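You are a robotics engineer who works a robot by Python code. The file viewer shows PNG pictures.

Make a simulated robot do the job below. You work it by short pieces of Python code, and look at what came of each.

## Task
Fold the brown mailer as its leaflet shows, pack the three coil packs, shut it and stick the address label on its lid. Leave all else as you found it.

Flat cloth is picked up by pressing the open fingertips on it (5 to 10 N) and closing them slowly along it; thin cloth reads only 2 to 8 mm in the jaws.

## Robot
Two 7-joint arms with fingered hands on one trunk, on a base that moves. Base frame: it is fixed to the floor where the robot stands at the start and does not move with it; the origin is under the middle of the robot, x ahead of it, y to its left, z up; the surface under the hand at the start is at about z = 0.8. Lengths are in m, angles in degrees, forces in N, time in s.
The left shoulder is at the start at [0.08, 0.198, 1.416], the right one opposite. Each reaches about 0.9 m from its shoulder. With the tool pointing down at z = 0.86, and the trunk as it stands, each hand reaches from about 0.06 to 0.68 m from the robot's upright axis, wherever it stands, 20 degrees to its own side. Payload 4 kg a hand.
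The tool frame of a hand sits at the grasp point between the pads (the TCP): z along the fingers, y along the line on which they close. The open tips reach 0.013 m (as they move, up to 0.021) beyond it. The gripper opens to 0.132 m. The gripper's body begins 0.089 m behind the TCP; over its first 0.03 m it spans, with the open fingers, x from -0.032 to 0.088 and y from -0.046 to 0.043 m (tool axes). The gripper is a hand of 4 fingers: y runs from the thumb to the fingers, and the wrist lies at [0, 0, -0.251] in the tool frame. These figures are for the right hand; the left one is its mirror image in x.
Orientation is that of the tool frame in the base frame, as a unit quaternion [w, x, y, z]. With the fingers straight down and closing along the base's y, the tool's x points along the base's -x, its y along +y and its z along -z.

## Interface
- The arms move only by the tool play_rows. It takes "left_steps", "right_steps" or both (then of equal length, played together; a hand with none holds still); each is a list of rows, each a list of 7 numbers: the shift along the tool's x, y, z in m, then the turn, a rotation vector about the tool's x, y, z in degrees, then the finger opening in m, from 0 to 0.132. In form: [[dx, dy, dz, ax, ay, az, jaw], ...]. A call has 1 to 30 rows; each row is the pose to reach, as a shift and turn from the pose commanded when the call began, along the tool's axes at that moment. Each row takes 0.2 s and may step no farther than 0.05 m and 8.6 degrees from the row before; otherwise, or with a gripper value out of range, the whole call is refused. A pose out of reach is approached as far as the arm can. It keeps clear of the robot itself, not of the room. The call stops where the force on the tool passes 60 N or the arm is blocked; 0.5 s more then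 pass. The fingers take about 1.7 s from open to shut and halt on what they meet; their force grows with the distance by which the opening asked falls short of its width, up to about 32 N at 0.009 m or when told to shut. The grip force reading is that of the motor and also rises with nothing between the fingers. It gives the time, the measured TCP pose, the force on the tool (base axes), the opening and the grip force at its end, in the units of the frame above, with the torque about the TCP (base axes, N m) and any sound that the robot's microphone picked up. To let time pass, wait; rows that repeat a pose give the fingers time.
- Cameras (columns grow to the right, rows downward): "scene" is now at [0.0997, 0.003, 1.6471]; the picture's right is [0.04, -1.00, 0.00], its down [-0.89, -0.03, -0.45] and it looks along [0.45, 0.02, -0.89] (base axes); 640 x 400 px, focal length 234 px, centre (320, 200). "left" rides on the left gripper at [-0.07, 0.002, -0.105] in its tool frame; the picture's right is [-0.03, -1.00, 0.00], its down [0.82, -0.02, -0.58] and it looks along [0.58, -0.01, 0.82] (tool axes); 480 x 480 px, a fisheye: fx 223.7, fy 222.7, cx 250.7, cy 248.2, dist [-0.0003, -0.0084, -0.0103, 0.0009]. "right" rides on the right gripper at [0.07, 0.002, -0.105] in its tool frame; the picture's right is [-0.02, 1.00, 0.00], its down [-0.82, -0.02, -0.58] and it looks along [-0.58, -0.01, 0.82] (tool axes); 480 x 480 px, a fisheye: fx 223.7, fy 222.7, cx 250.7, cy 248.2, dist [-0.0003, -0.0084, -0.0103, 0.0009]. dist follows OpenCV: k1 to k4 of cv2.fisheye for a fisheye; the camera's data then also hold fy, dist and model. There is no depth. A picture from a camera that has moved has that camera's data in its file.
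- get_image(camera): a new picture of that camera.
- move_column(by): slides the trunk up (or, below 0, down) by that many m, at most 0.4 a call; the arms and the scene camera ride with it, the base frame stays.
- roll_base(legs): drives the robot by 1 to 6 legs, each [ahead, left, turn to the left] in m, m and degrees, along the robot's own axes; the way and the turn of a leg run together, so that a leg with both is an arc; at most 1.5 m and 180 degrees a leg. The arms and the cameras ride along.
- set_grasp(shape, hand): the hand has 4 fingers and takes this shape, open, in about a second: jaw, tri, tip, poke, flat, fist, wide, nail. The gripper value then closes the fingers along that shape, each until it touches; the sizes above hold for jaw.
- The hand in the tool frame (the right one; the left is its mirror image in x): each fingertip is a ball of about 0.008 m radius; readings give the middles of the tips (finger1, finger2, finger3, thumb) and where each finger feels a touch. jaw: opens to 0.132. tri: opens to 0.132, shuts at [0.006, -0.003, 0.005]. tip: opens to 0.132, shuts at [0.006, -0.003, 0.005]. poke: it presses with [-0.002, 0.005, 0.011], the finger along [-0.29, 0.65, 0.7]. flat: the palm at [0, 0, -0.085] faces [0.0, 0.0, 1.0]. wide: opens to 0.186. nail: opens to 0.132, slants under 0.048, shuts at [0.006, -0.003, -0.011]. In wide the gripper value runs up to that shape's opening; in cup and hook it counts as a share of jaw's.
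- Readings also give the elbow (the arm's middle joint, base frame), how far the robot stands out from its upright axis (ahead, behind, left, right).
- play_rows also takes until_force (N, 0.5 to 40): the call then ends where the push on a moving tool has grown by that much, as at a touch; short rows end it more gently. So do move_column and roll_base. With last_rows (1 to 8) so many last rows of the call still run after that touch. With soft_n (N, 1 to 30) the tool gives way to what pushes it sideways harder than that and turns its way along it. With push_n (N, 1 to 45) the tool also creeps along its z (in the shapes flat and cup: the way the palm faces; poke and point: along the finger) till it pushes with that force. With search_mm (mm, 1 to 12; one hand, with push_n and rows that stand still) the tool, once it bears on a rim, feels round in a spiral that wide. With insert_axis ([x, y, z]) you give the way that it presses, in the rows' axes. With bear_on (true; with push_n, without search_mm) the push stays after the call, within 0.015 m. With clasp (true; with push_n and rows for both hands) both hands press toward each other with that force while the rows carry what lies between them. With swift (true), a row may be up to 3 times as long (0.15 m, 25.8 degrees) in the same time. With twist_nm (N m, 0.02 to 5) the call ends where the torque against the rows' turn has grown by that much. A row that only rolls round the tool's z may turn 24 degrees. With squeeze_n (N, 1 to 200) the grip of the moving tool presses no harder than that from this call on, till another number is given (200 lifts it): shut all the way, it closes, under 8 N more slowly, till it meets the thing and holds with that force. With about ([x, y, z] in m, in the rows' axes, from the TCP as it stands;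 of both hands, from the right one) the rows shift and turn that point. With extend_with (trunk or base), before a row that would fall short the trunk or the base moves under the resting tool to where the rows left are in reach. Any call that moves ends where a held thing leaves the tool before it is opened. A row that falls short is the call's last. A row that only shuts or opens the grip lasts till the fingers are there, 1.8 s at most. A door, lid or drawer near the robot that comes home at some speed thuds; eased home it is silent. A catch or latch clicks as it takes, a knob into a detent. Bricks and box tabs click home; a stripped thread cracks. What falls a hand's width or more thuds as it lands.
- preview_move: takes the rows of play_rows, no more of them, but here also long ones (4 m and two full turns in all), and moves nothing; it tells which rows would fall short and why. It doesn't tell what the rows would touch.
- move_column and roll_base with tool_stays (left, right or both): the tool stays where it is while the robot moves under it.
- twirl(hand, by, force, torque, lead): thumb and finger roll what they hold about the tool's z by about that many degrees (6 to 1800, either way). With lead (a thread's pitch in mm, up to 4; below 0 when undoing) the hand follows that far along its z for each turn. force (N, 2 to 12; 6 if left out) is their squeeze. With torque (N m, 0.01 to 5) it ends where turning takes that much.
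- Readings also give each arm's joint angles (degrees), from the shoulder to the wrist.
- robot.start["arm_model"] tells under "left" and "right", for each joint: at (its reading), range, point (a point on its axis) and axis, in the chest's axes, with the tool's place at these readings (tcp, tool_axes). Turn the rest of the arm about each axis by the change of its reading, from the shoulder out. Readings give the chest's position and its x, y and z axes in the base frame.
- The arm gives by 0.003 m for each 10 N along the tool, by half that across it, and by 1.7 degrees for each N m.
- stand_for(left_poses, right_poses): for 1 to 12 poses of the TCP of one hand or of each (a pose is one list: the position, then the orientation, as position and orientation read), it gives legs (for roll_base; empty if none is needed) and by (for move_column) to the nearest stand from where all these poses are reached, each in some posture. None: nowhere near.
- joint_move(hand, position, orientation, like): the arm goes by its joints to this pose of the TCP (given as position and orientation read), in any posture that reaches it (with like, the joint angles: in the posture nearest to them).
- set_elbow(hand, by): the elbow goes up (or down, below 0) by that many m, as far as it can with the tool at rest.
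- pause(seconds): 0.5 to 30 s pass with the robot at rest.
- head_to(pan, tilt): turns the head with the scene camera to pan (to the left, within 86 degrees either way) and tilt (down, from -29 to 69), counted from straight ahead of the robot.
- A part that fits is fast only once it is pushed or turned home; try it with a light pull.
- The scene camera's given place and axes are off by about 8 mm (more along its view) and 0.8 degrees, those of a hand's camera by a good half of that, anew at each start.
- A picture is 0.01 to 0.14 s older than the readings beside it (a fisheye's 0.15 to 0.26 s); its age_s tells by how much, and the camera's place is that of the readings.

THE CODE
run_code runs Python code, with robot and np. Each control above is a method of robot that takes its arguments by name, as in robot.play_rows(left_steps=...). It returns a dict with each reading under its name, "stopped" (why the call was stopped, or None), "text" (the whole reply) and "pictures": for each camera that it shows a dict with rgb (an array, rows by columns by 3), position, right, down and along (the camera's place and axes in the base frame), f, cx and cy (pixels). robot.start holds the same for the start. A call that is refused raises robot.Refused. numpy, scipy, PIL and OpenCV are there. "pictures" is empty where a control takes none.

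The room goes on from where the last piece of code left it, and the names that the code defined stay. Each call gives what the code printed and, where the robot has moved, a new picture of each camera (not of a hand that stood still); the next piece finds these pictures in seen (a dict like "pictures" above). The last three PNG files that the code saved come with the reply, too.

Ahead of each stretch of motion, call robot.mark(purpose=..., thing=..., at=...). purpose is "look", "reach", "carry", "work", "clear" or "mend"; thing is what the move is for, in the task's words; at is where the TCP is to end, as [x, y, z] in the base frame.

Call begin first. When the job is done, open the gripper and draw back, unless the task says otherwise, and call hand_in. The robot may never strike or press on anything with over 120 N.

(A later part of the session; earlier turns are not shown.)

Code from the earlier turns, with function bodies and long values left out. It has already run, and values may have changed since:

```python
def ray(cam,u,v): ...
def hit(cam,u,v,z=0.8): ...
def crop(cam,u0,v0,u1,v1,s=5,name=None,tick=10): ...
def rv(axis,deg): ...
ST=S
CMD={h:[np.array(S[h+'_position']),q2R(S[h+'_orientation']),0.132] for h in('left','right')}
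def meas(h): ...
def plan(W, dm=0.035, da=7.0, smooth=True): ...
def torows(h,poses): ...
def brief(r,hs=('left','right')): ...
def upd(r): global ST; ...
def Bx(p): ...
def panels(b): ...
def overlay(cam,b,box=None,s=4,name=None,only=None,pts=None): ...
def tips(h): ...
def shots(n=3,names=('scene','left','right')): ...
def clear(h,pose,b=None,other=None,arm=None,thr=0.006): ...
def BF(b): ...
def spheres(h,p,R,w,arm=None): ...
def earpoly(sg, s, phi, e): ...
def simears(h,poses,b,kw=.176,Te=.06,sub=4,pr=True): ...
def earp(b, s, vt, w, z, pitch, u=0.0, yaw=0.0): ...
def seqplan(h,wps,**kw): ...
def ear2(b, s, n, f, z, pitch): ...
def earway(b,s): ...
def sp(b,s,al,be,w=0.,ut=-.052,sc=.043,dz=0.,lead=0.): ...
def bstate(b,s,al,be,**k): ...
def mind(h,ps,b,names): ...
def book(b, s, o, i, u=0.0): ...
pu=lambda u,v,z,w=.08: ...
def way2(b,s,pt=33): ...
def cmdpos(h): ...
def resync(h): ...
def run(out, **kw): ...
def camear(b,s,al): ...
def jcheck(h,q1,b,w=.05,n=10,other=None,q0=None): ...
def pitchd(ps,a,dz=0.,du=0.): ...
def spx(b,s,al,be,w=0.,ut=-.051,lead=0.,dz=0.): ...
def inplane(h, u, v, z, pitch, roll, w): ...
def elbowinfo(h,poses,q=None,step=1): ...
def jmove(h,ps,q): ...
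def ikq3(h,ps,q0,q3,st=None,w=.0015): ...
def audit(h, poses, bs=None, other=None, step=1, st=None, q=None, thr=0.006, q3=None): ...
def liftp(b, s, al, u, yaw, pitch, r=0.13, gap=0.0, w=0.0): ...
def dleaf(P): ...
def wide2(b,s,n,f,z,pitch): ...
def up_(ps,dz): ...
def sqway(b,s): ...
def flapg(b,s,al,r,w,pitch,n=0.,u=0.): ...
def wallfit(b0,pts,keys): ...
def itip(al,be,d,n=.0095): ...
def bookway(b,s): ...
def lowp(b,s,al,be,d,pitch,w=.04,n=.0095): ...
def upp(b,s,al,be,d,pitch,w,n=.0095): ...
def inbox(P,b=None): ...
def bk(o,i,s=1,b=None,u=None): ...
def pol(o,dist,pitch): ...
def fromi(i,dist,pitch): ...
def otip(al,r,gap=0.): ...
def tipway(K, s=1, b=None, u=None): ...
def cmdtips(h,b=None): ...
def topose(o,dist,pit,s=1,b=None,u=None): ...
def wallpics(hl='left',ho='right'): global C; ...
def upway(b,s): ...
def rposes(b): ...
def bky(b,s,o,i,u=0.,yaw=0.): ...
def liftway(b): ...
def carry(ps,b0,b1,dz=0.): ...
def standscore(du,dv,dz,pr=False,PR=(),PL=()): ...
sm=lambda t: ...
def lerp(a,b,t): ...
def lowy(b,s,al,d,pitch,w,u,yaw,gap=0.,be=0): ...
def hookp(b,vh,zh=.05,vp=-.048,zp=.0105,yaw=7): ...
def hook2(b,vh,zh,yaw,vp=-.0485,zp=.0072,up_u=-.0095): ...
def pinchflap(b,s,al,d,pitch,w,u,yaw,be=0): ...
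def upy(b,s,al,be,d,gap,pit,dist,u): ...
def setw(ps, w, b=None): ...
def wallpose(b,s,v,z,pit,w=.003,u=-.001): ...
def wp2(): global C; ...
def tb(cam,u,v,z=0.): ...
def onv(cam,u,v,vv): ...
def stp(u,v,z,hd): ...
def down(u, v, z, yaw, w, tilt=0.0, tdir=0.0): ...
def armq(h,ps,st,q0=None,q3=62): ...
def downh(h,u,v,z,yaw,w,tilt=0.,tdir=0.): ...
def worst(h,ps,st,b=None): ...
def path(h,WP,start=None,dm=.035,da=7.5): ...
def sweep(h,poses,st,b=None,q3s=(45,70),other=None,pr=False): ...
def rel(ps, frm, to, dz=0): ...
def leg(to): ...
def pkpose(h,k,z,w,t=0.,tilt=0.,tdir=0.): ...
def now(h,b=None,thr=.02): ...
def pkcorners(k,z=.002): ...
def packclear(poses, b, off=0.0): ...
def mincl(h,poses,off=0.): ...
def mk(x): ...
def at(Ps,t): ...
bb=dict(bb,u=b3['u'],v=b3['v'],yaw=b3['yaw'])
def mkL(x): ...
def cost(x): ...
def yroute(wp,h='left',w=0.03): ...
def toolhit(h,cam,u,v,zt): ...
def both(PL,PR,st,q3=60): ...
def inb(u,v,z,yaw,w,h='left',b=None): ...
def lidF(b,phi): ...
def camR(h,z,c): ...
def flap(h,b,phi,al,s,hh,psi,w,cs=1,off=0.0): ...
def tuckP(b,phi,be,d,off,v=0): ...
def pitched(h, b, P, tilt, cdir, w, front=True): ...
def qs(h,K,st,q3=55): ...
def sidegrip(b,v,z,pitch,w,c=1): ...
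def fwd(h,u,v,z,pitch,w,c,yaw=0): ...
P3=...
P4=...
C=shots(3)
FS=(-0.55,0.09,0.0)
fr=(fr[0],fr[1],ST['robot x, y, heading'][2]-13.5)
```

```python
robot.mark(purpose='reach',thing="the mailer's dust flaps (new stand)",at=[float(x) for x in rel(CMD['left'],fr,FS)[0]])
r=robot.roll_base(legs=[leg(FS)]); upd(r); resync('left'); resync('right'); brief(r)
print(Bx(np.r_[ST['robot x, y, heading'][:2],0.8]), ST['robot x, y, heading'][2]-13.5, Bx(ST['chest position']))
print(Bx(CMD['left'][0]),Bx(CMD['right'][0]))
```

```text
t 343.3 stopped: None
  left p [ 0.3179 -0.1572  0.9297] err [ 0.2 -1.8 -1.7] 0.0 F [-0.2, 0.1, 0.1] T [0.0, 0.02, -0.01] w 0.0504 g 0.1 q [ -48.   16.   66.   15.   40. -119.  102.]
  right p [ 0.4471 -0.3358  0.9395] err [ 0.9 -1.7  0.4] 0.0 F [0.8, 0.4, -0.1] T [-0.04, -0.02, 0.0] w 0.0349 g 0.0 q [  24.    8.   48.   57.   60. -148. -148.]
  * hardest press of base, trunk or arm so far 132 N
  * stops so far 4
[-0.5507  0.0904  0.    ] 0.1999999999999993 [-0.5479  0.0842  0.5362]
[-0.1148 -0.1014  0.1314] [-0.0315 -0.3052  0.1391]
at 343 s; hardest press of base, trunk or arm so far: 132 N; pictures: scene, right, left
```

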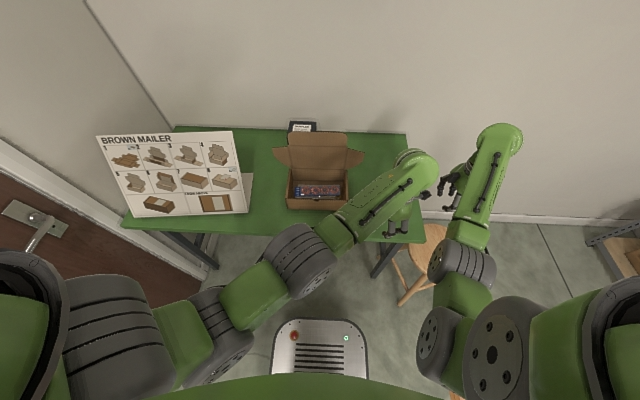

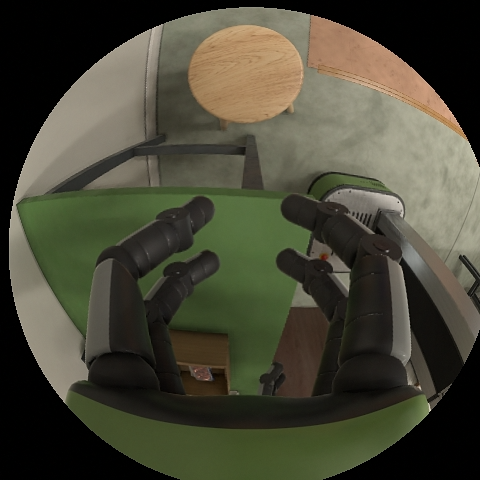

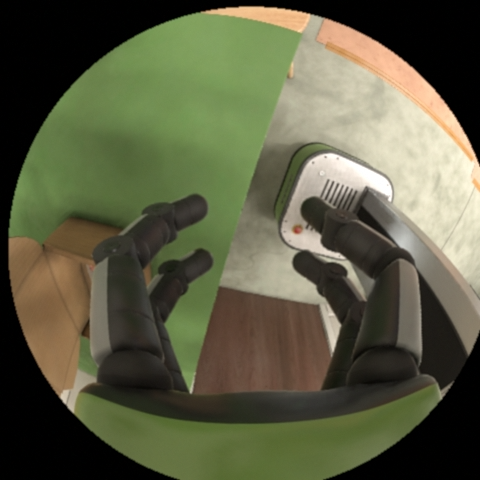

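```python
C=shots(3); bb['lid']=3
overlay(C['scene'],bb,box=(262,112,380,220),s=8,name='c1.png')
overlay(C['left'],bb,box=(0,190,180,400),s=4,name='c2.png')
stF=dict(ST)
def back(ps,d,w=None): return (ps[0]-ps[1][:,2]*d,ps[1],ps[2] if w is None else w)
gL=flap('left',bb,3,0,.092,.042,0,0.04); gR=flap('right',bb,3,0,.088,.043,30,0.04)
wl=[downh('left',-0.09,0.03,0.15,45,0.045),downh('left',-0.05,0.17,0.185,-25,0.04),downh('left',0.02,0.25,0.215,-80,0.04),back(gL,0.058)]
wr=[back(gR,0.11),back(gR,0.055)]
o=plan({'left':[CMD['left']]+wl}); PLa=o['left'] if isinstance(o,dict) else o
PRa=path('right',wr); print(len(PLa),len(PRa))
sweep('left',PLa,stF,bb,q3s=(40,70)); sweep('right',PRa,stF,bb,q3s=(40,70)); print(both(PLa,PRa,stF))
```

```text
30 13
q3 40: q1 -47..-2 q2>=-5 q6>=-163 q7 -127..107 e0.0 leaf 67@29 {}
q3 70: q1 -47..-2 q2>=-7 q6>=-163 q7 -137..93 e0.0 leaf 67@29 {}
q3 40: q1 6..21 q2>=15 q6>=-163 q7 -139..-116 e0.0 leaf 411@12 {}
q3 70: q1 6..21 q2>=6 q6>=-140 q7 -152..-142 e0.0 leaf 411@12 {}
((0.039, 1, 'fore/fore'), [42, 39, 41, 50, 61, 73, 87, 101, 110, 119, 129, 135, 131, 139, 147, 156, 166, 176, 187, 198, 209, 219, 229, 239, 247, 255, 257, 259, 260, 260])
at 343 s; hardest press of base, trunk or arm so far: 132 N; pictures: c1.png, c2.png
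```

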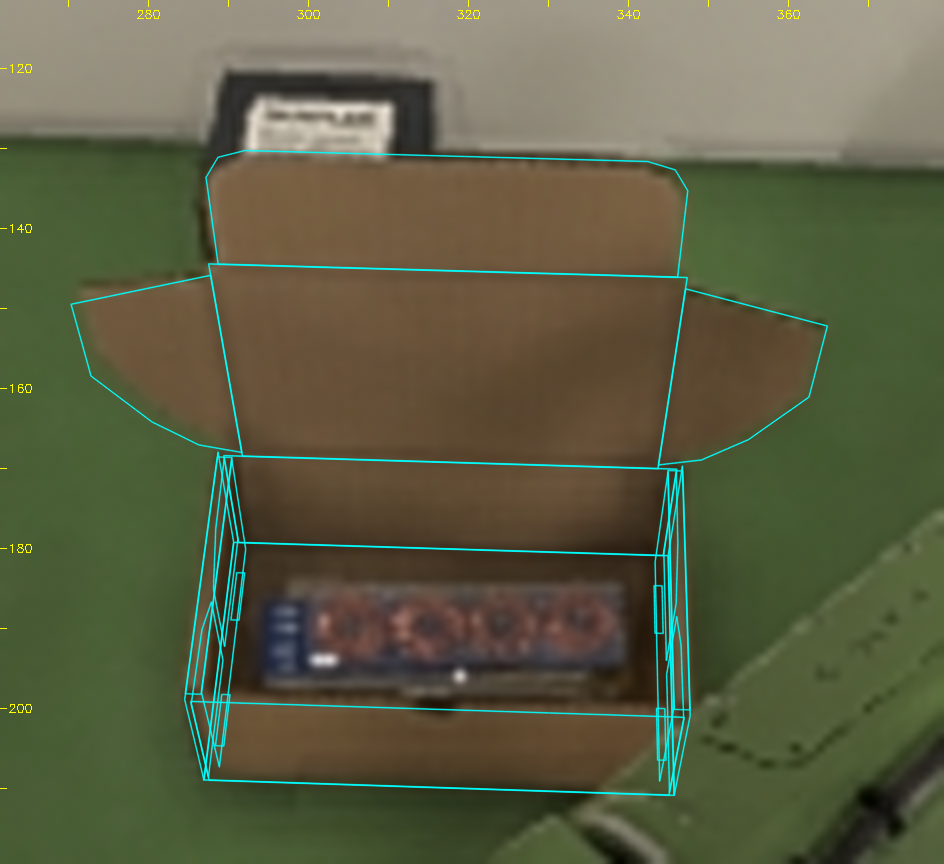

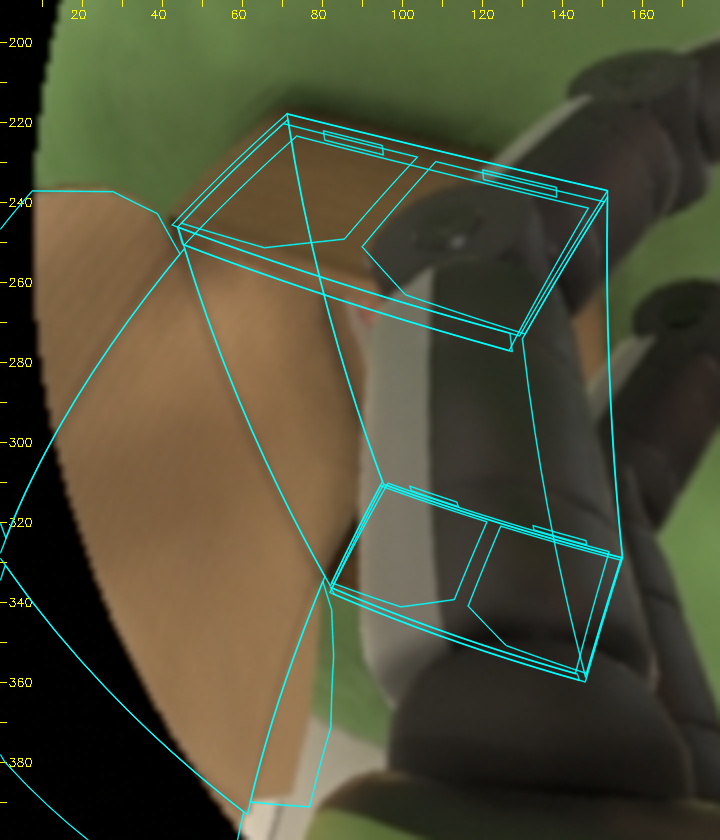

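```python
gL=flap('left',bb,3,-10,.092,.042,0,0.04)
wl=[downh('left',-0.09,0.03,0.15,45,0.045),downh('left',-0.05,0.17,0.185,-25,0.04),downh('left',0.02,0.25,0.215,-72,0.04),back(gL,0.058)]
PLa=path('left',wl,da=7.8,dm=0.04)
for k in np.arange(0.04,0.01,-0.001):
    PRa=path('right',wr,dm=k,da=k*200)
    if len(PRa)>=len(PLa)-3: break
PRa=[CMD['right']]*(len(PLa)-len(PRa))+PRa
print(len(PLa),len(PRa),both(PLa,PRa,stF)[0])
bt=dict(bb,dL=-10); sweep('left',PLa,stF,bt,q3s=(55,)); sweep('right',PRa,stF,bt,q3s=(55,))
if len(PLa)<=30:
    robot.mark(purpose='reach',thing="the mailer's two dust flaps",at=[float(x) for x in PLa[-1][0]])
    r=run({'left':PLa,'right':PRa})
```

```text
27 27 (0.072, 0, 'fore/fore')
q3 55: q1 -46..-2 q2>=-5 q6>=-163 q7 -148..100 e0.0 leaf 70@25 {}
q3 55: q1 6..24 q2>=5 q6>=-155 q7 -151..-129 e0.0 leaf 411@26 {}
t 349.9 stopped: None
  left p [0.4715 0.253  1.0217] err [ 2.8 -0.8 -4.5] 0.3 F [-0.5, -0.1, -0.1] T [0.02, 0.01, -0.01] w 0.0404 g 0.1 q [  -3.   47.   18.   48.   56. -142. -131.]
  right p [ 0.5424 -0.0503  1.0097] err [ 3.6  1.9 -1.2] 0.2 F [-0.2, 0.3, 0.2] T [0.01, -0.03, -0.01] w 0.0395 g 0.1 q [   7.   41.   33.   28.   76. -127. -137.]
  * left joints allow a turn about the tool's z of [40.0, -320.0]
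  * right joints allow a turn about the tool's z of [320.0, -40.0]
  * hardest press of base, trunk or arm so far 132 N
  * stops so far 4
at 350 s; hardest press of base, trunk or arm so far: 132 N; pictures: scene, right, left
```

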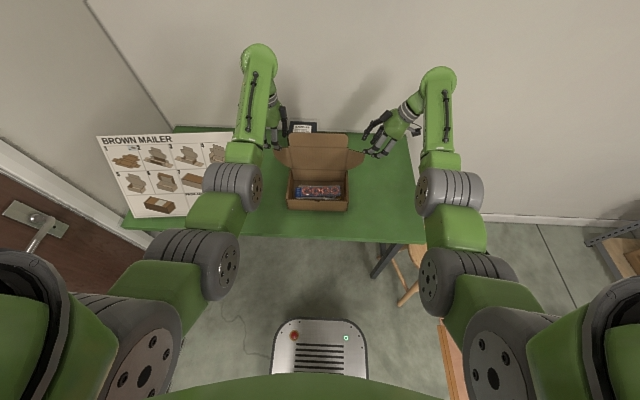

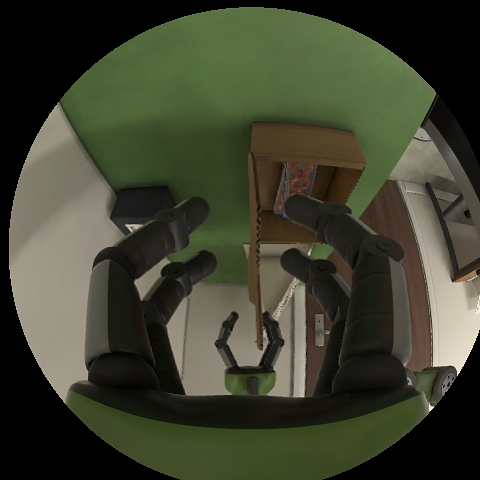

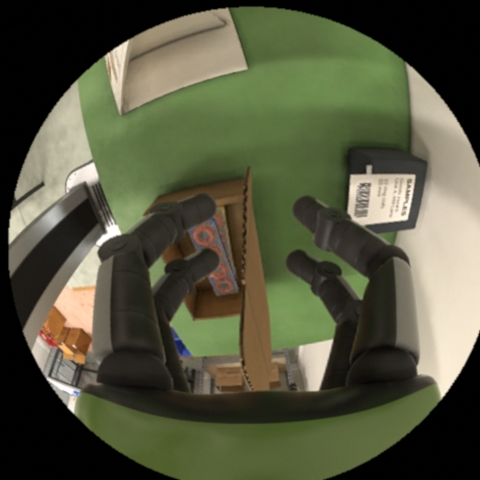

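```python
C=shots(4); Cf=C
print(fmt:=None)
overlay(C['right'],bt,box=(225,110,385,360),s=5,name='c1.png')
overlay(C['left'],bt,box=(135,155,295,400),s=5,name='c2.png')
crop(C['left'],335,135,440,245,s=9,name='c3.png')
```

```text
None
at 350 s; hardest press of base, trunk or arm so far: 132 N; pictures: c1.png, c2.png, c3.png
```

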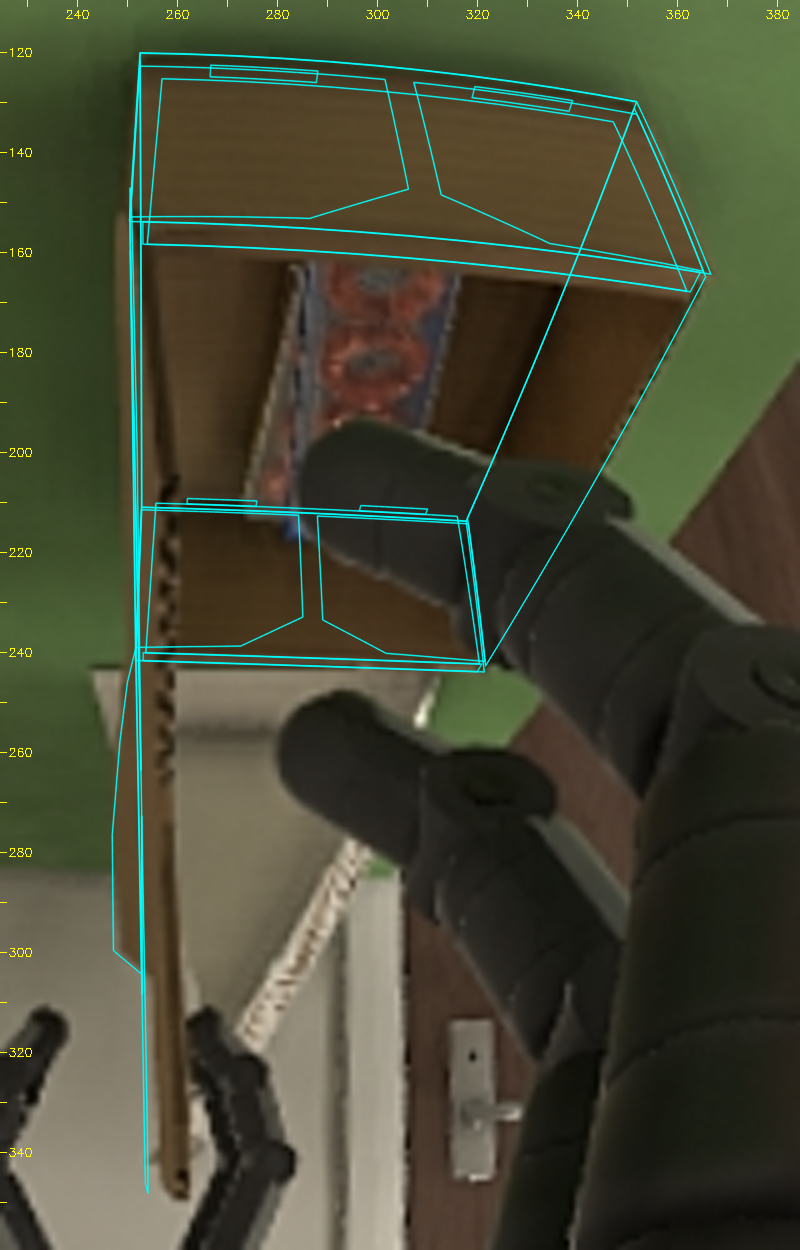

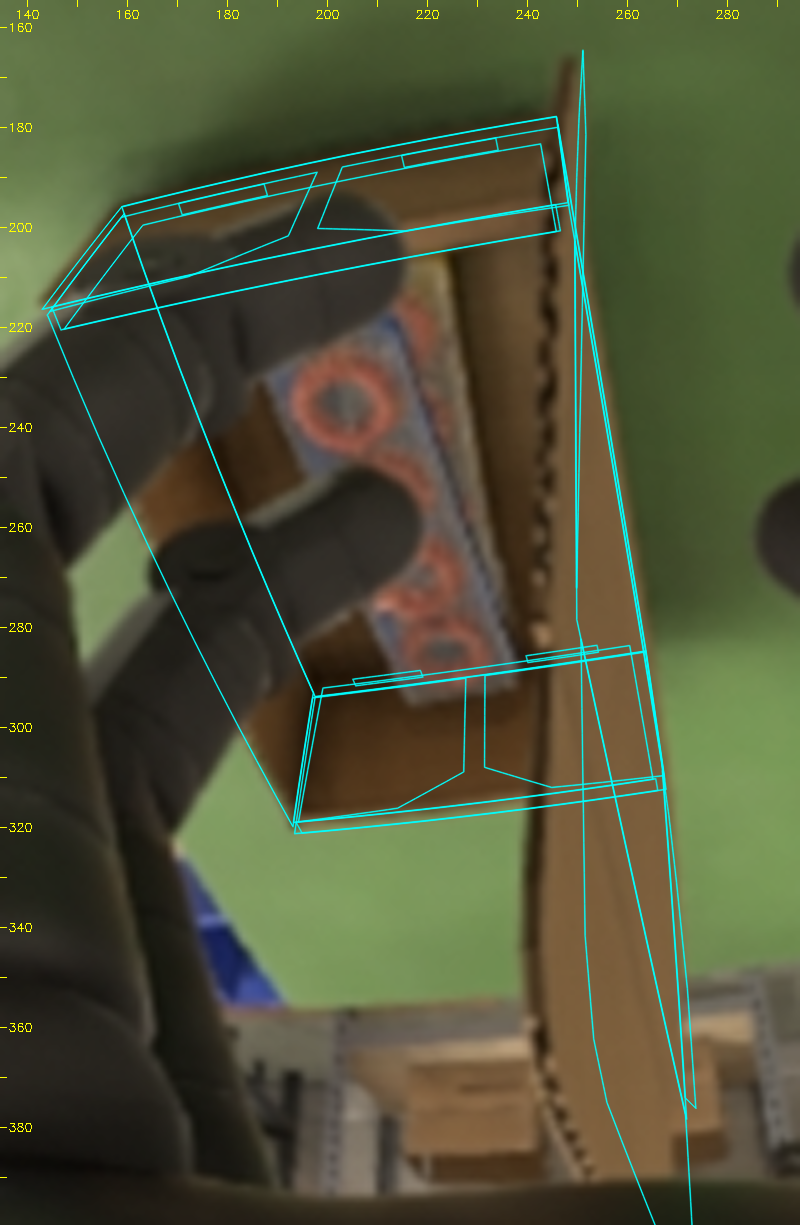

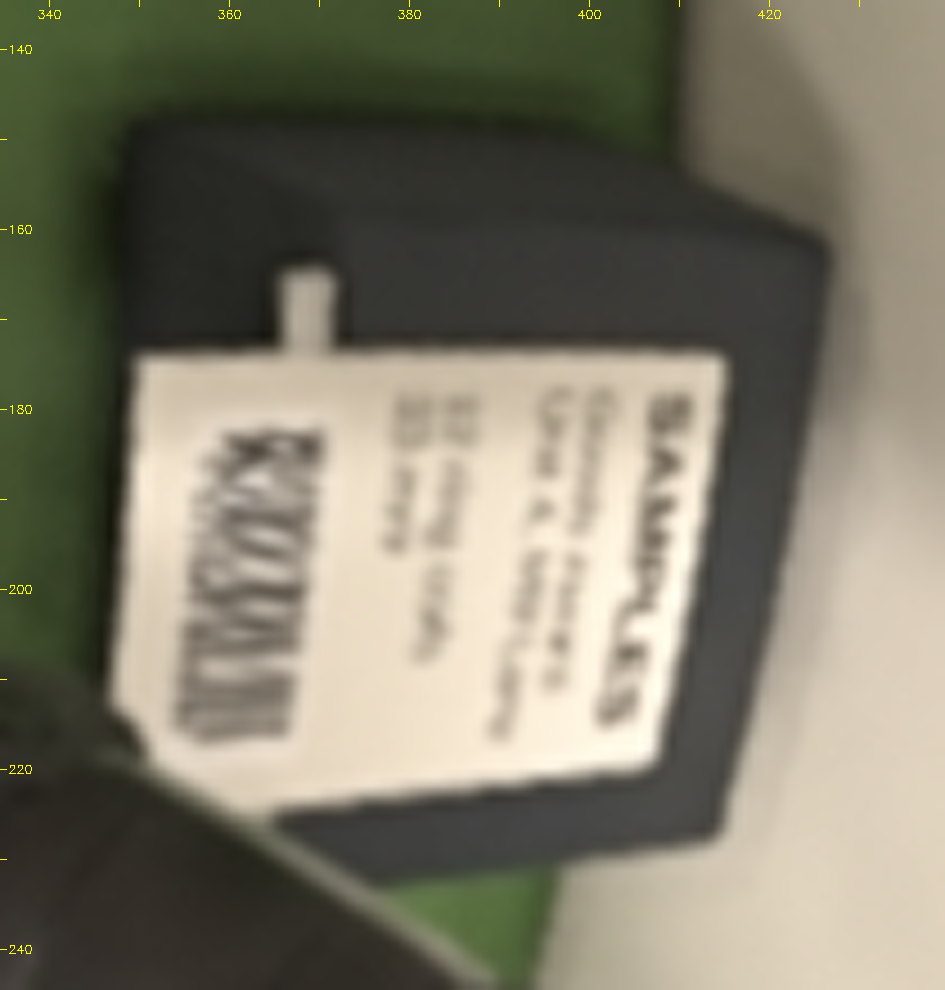

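```python
bb['lid']=4.5; bb['dL']=-10
PH=4.5
def FL(phi,al,w=0.006): return flap('left',bb,phi,al,.092,.042,0,w)
def FR(phi,al,w=0.006): return flap('right',bb,phi,al,.088,.043,30,w)
A_L=[back(FL(PH,-10),d,w) for d,w in ((0.048,0.036),(0.03,0.028),(0.012,0.02),(0.002,0.012),(0,0.006))]
A_R=[back(FR(PH,0),d,w) for d,w in ((0.046,0.036),(0.028,0.028),(0.011,0.02),(0.002,0.012),(0,0.006))]
tt=np.r_[0.03,np.linspace(0.09,0.97,13),1.0]
F_L=[FL(PH,-10+106*t) for t in tt]; F_R=[FR(PH,96*t) for t in tt]
T_L=[FL(p,96) for p in (9,15,22,29,34,37)]; T_R=[FR(p,96) for p in (9,15,22,29,34,37)]
for i in (0,4,8,11,14):
    b_=dict(bb,dL=-10+106*tt[i],dR=96*tt[i]); print(i,clear('left',F_L[i],b_,thr=0.008),clear('right',F_R[i],b_,thr=0.008))
b_=dict(bb,lid=37,dL=96,dR=96); print(clear('left',T_L[-1],b_,thr=0.015),clear('right',T_R[-1],b_,thr=0.015))
sweep('left',A_L+F_L+T_L,stF,None,q3s=(35,70)); sweep('right',A_R+F_R+T_R,stF,None,q3s=(35,70)); print(both(A_L+F_L+T_L,A_R+F_R+T_R,stF)[0])
print(robot.preview_move(left_steps=torows('left',A_L+F_L+T_L),right_steps=torows('right',A_R+F_R+T_R))['text'][:500])
```

```text
0 ['dL/tip 1'] ['dR/tip 1']
4 ['dL/tip 1'] ['dR/tip 1']
8 ['dL/tip 1'] ['dR/tip 1']
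11 ['dL/tip 1'] ['dR/tip 1']
14 ['lid/mid 7', 'tuck/palm 4', 'dL/tip 1'] ['dR/tip 1']
['lid/mid 7', 'tuck/palm 4', 'dL/tip 1'] ['sR/tip 15', 'iR/tip 15', 'dR/tip 1']
q3 35: q1 -11..-2 q2>=-10 q6>=-136 q7 -145..-24 e0.0 leaf 36@6 {}
q3 70: q1 -11..-2 q2>=-28 q6>=-114 q7 -153..-38 e0.0 leaf 36@6 {}
q3 35: q1 -27..6 q2>=-22 q6>=-126 q7 -144..-23 e0.0 leaf 300@25 {}
q3 70: q1 -27..6 q2>=-38 q6>=-112 q7 -154..-12 e0.0 leaf 300@25 {}
(0.082, 19, 'mid/mid')
every row is in reach
left fingertips at the last pose, as now bent (base frame): [[0.39, 0.156, 0.909], [0.418, 0.167, 0.93], [0.399, 0.221, 0.926], [0.372, 0.209, 0.905]]
right fingertips at the last pose, as now bent (base frame): [[0.433, 0.03, 0.901], [0.447, 0.03, 0.934], [0.456, -0.023, 0.93], [0.442, -0.024, 0.897]]
at 350 s; hardest press of base, trunk or arm so far: 132 N; pictures: scene
```

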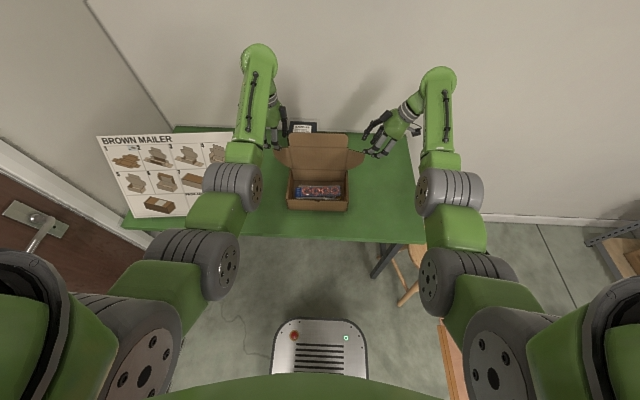

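```python
def FL(phi,al,w=0.006): return flap('left',bb,phi,al,.092,.042,3,w)
A_L=[back(FL(PH,-10),d,w) for d,w in ((0.048,0.036),(0.03,0.028),(0.012,0.02),(0.002,0.012),(0,0.006))]
F_L=[FL(PH,-10+106*t) for t in tt]
robot.mark(purpose='work',thing="fold the mailer's two dust flaps",at=[float(x) for x in F_L[-1][0]])
r=run({'left':A_L+F_L,'right':A_R+F_R},squeeze_n=8)
C=shots(3); b_=dict(bb,dL=95,dR=95)
overlay(C['right'],b_,s=2,name='c1.png'); overlay(C['left'],b_,s=2,name='c2.png')
```

```text
t 355.1 stopped: None
  left p [0.4342 0.1981 0.9634] err [ 1.5  0.5 -1. ] 0.1 F [-0.3, 1.7, 0.2] T [0.01, -0.01, -0.01] w 0.0056 g 0.1 q [  -8.   22.   39.   52.   47. -133.  -27.]
  right p [0.4771 0.0132 0.9599] err [0.2 1.3 0.2] 0.2 F [-0.1, -1.4, 0.4] T [-0.02, 0.0, 0.02] w 0.0051 g 1.5 q [-19.  -6.  55.  63.  16. -96. -38.]
  * left_touch [None, None, None, [-0.0179, -0.0047, 0.0064]]
  * right_touch [None, [-0.0193, 0.0009, 0.0057], [-0.0186, -0.0018, 0.0039], [0.0185, -0.0042, 0.0044]]
  * left joints allow a turn about the tool's z of [150.0, -210.0]
  * right joints allow a turn about the tool's z of [210.0, -130.0]
  * hardest press of base, trunk or arm so far 132 N
  * stops so far 4
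at 355 s; hardest press of base, trunk or arm so far: 132 N; pictures: scene, right, left, c1.png, c2.png
```

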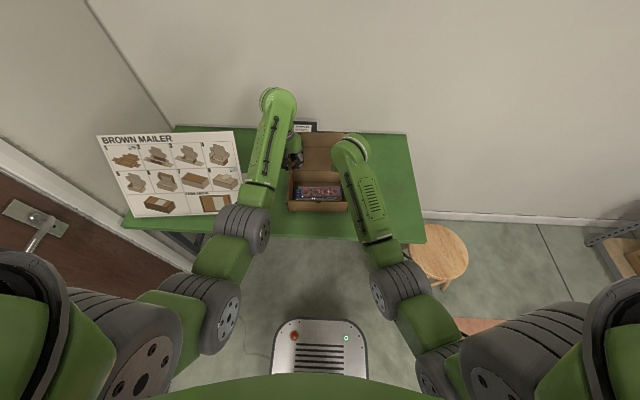

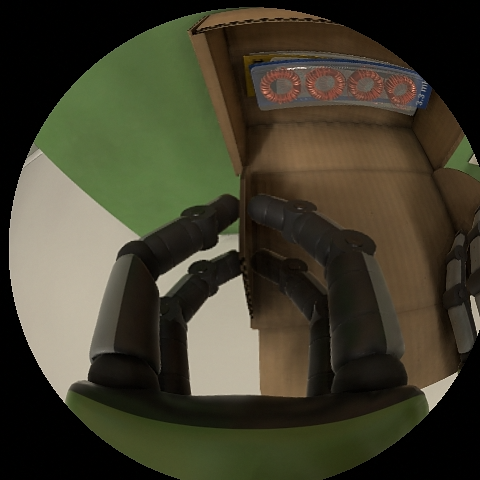

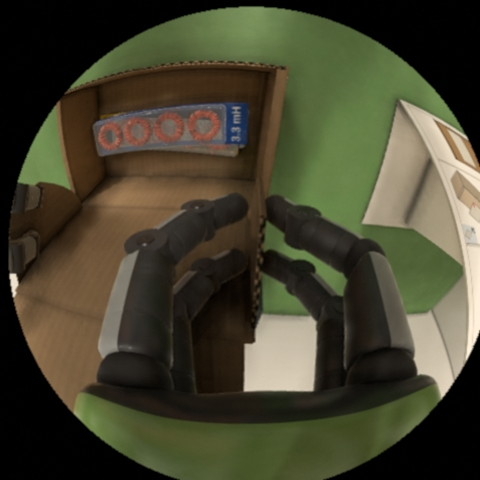

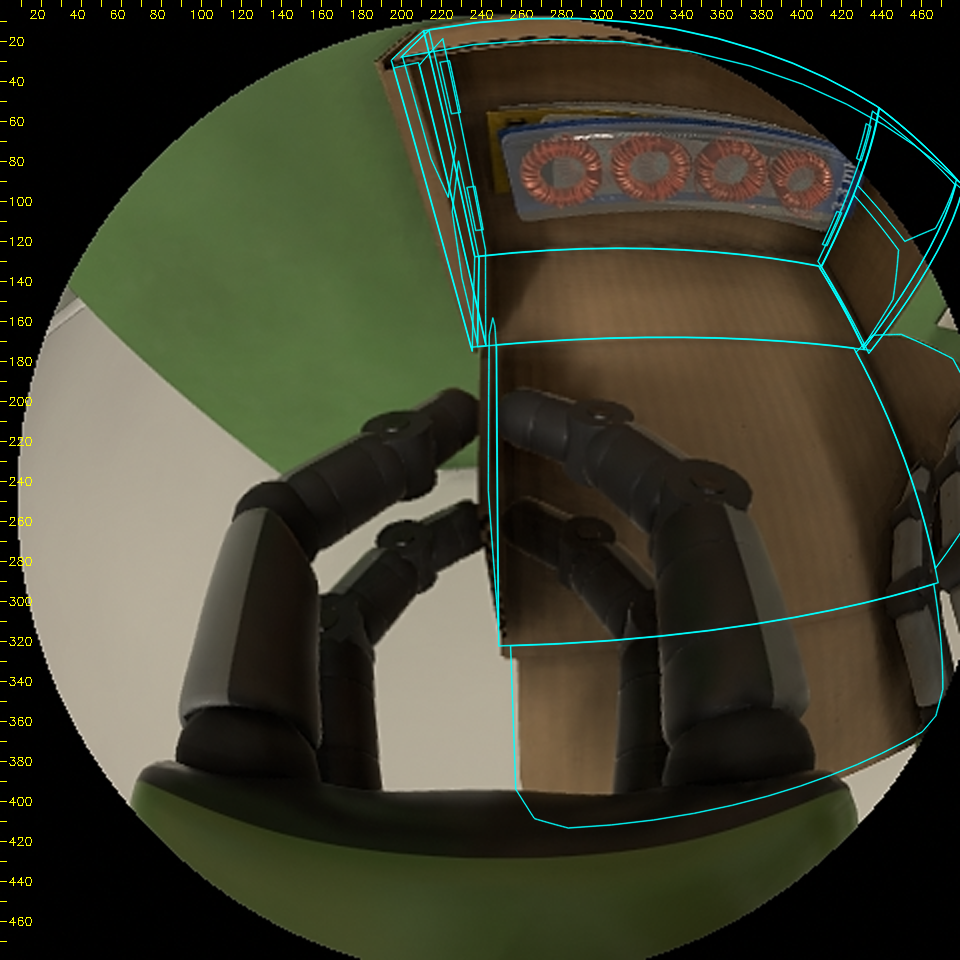

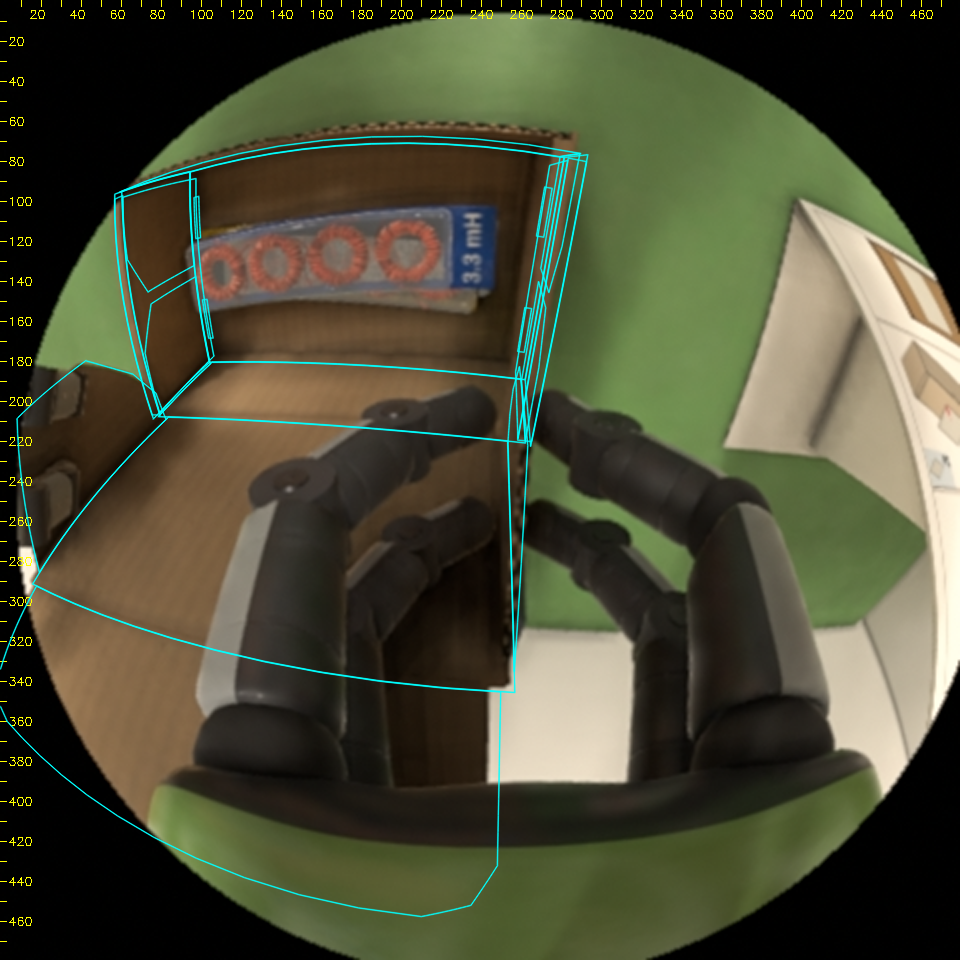

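```python
def enh(cam,g=0.7,m=130.):
    c=dict(cam); a=np.asarray(cam['rgb'],float); c['rgb']=np.clip((a/m)**g*230,0,255).astype('uint8'); return c
crop(enh(C['right']),180,10,290,230,s=6,name='c1.png'); crop(enh(C['left'],m=170.),215,55,315,240,s=7,name='c2.png')
print({k:np.round(inbox(v),3).tolist() for k,v in panels(dict(bb,dL=95,dR=95)).items() if k in('front','sL','sR','tuck','lid','back')})
```

```text
{'front': [[-0.07, -0.109, 0.002], [-0.07, -0.109, 0.073], [-0.07, 0.109, 0.073], [-0.07, 0.109, 0.002]], 'back': [[0.07, -0.109, 0.002], [0.07, -0.109, 0.072], [0.07, 0.109, 0.072], [0.07, 0.109, 0.002]], 'lid': [[0.07, -0.1, 0.072], [0.059, -0.1, 0.207], [0.059, 0.1, 0.207], [0.07, 0.1, 0.072]], 'tuck': [[0.059, -0.096, 0.207], [0.055, -0.095, 0.256], [0.055, -0.089, 0.267], [0.054, -0.078, 0.271], [0.054, 0.078, 0.271], [0.055, 0.089, 0.267], [0.055, 0.095, 0.256], [0.059, 0.096, 0.207]], 'sL': [[-0.067, 0.112, 0.075], [-0.067, 0.105, 0.075], [0.067, 0.105, 0.075], [0.067, 0.112, 0.075]], 'sR': [[-0.067, -0.112, 0.075], [-0.067, -0.105, 0.075], [0.067, -0.105, 0.075], [0.067, -0.112, 0.075]]}
at 355 s; hardest press of base, trunk or arm so far: 132 N; pictures: c1.png, c2.png
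```

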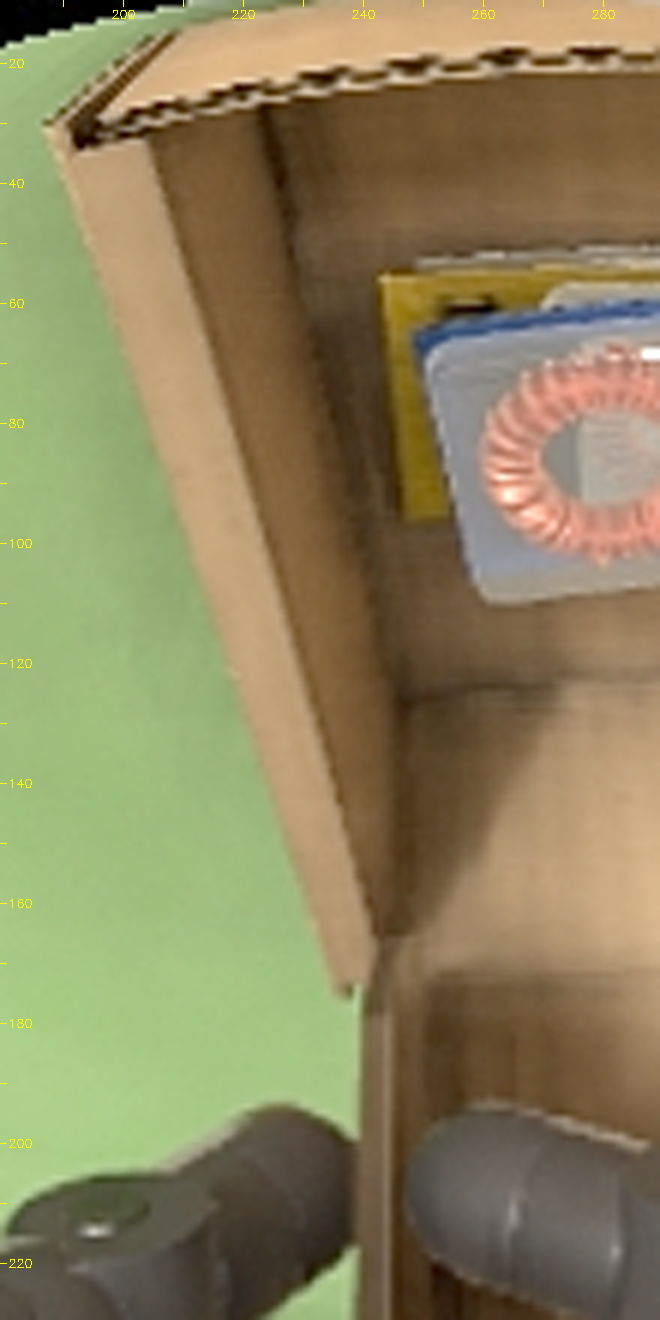

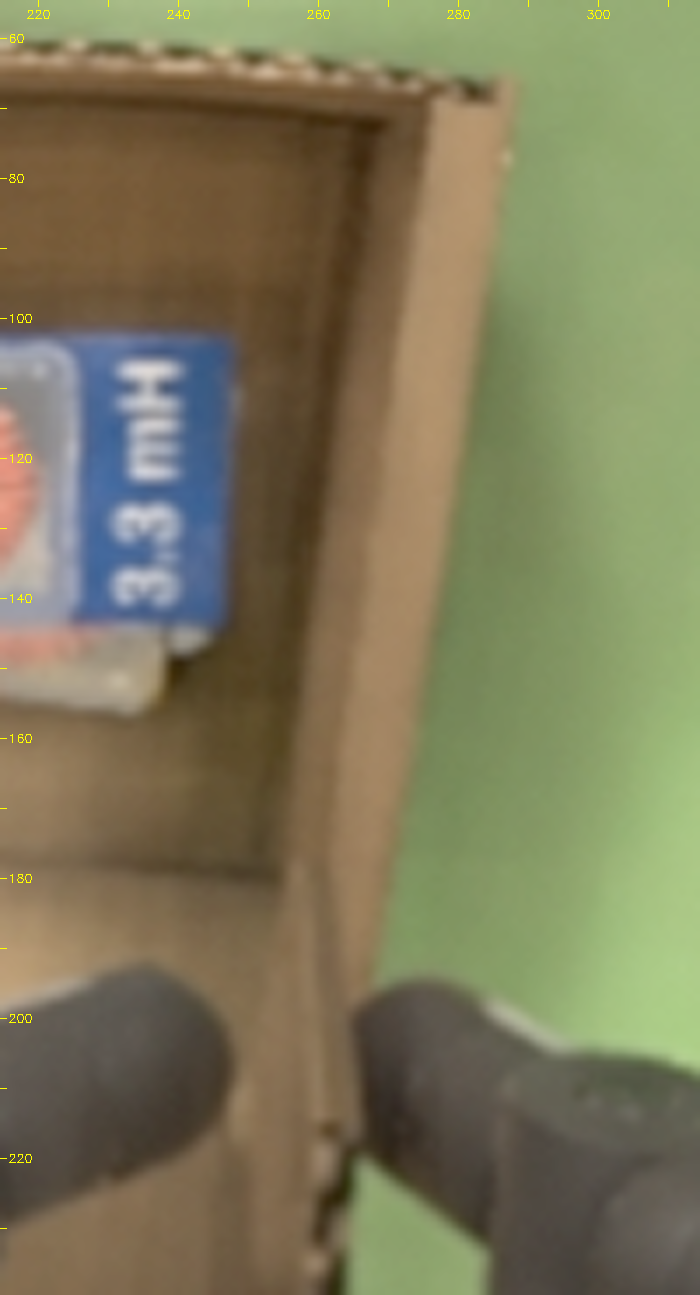

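```python
def pl(cam,u,v,P0,N):
    o=np.array(cam['position']); d=ray(cam,u,v); d=d[1] if isinstance(d,tuple) else d
    return o+d*((P0-o)@N)/(d@N)
H,es,ev,en=lidF(bb,5.5)
for cam,pts in (('right',[('rim in front',(204,32.5),'z',.076),('rim in mid',(225,100),'z',.076),('rim in back',(241.5,165),'z',.076),('rim out front',(187,30),'z',.074),('front top',(193,33),'z',.073),('front top',(280,19),'z',.073),('floor back',(247,125),'z',.003),('flap edge',(241.5,215),'n',.063),('flap edge',(242,260),'n',.063),('flap low',(243,166),'n',.04),('lid corner',(250.5,328),'s',.135)]),
                ('left',[('rim in front',(276.5,69),'z',.076),('rim in mid',(267,130),'z',.076),('rim in back',(261,178),'z',.076),('rim out front',(288.5,66),'z',.074),('front top',(280,67),'z',.073),('front top',(220,62),'z',.073),('floor back',(254,180),'z',.003),('flap edge',(262,216),'n',.063),('flap low',(258,178),'n',.045),('lid corner',(254,343),'s',.135)])):
    for nm_,uv,k,x in pts:
        P=hit(C[cam],*uv,0.8+x) if k=='z' else pl(C[cam],*uv,H+x*(en if k=='n' else es),en if k=='n' else es)
        print(cam,nm_,inbox(P).round(4))
for h in ('left','right'): print(h,[inbox(t).round(4).tolist() for t in tips(h)])
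```

```text
right rim in front [-0.0666 -0.1069  0.076 ]
right rim in mid [-0.0141 -0.1046  0.076 ]
right rim in back [ 0.0552 -0.1035  0.076 ]
right rim out front [-0.0709 -0.1159  0.074 ]
right front top [-0.0675 -0.1134  0.073 ]
right front top [-0.0699 -0.0659  0.073 ]
right floor back [ 0.067  -0.0993  0.003 ]
right flap edge [-0.0017 -0.0952  0.159 ]
right flap edge [-0.0039 -0.0948  0.1819]
right flap low [ 0.0269 -0.0983  0.1027]
right lid corner [ 0.1019 -0.1036  0.2107]
left rim in front [-0.0737  0.0982  0.076 ]
left rim in mid [-0.0222  0.0987  0.076 ]
left rim in back [0.0214 0.1004 0.076 ]
left rim out front [-0.0783  0.1067  0.074 ]
left front top [-0.0761  0.1007  0.073 ]
left front top [-0.075   0.0563  0.073 ]
left floor back [0.058  0.0999 0.003 ]
left flap edge [-0.0029  0.0937  0.1719]
left flap low [0.0251 0.0985 0.0685]
left lid corner [0.0565 0.0981 0.2063]
left [[0.0065, 0.0821, 0.1558], [0.0418, 0.0861, 0.16], [0.0398, 0.1089, 0.1603], [0.0045, 0.1057, 0.1546]]
right [[0.0083, -0.0844, 0.1459], [0.0371, -0.0871, 0.1657], [0.0344, -0.1048, 0.1665], [0.0046, -0.1033, 0.1453]]
at 355 s; hardest press of base, trunk or arm so far: 132 N; pictures: none, as the robot has not moved
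```

```python
F,R0b=BF(bb); c=Bx(F(-0.003,-0.0028,0)); bb.update(u=c[0],v=c[1],yaw=bb['yaw']+1.45,lid=5.5,dL=95,dR=95)
def abouthinge(ps,dphi,dv=0.0):
    H,es,ev,en=lidF(bb,0); D=rv(tuple(-ev),dphi)
    return (H+D@(ps[0]-H)+dv*ev,D@ps[1],ps[2])
dps=(2,6,11,17,23,28,30)
T_L=[abouthinge(CMD['left'],d,-0.001) for d in dps]; T_R=[abouthinge(CMD['right'],d,-0.001) for d in dps]
print(inbox(T_L[-1][0]),inbox(T_R[-1][0]))
robot.mark(purpose='work',thing="tilt the mailer's lid so that its dust flaps enter",at=[float(x) for x in T_L[-1][0]])
r=run({'left':T_L,'right':T_R},until_force=5,squeeze_n=8)
C=shots(3); b_=dict(bb,lid=35.5)
overlay(C['right'],b_,s=2,name='c1.png'); overlay(C['left'],b_,s=2,name='c2.png')
```

```text
[-0.0142  0.0968  0.1301] [-0.0181 -0.094   0.1224]
!! stopped in row 4 (right hand): the held thing left the tool; the commanded pose is now the measured one
t 356.6 stopped: stopped in row 4 (right hand): the held thing left the tool; the commanded pose is now the measured one
  left p [0.4192 0.1944 0.9551] err [-0.4  1.2 -0.2] 0.0 F [-1.1, 0.0, 0.7] T [0.0, 0.02, 0.02] w 0.0073 g 0.0 q [ -10.   10.   40.   66.   40. -124.  -32.]
  right p [0.4657 0.0085 0.9496] err [ 0.8  0.2 -0.9] 0.0 F [-0.9, -1.5, 1.2] T [-0.01, 0.0, 0.0] w 0.0064 g 0.1 q [-21. -14.  52.  72.   6. -83. -39.]
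  * left_touch [None, None, None, [-0.0165, -0.0043, 0.0053]]
  * right_touch [None, None, None, [0.0161, -0.0065, 0.0069]]
  * left joints allow a turn about the tool's z of [140.0, -210.0]
  * right joints allow a turn about the tool's z of [210.0, -130.0]
  * hardest press of base, trunk or arm so far 132 N
  * stops so far 4
  * stopped in row 4 (right hand) the held thing left the tool; the commanded pose is now the measured one
at 357 s; hardest press of base, trunk or arm so far: 132 N; pictures: scene, right, left, c1.png, c2.png
```

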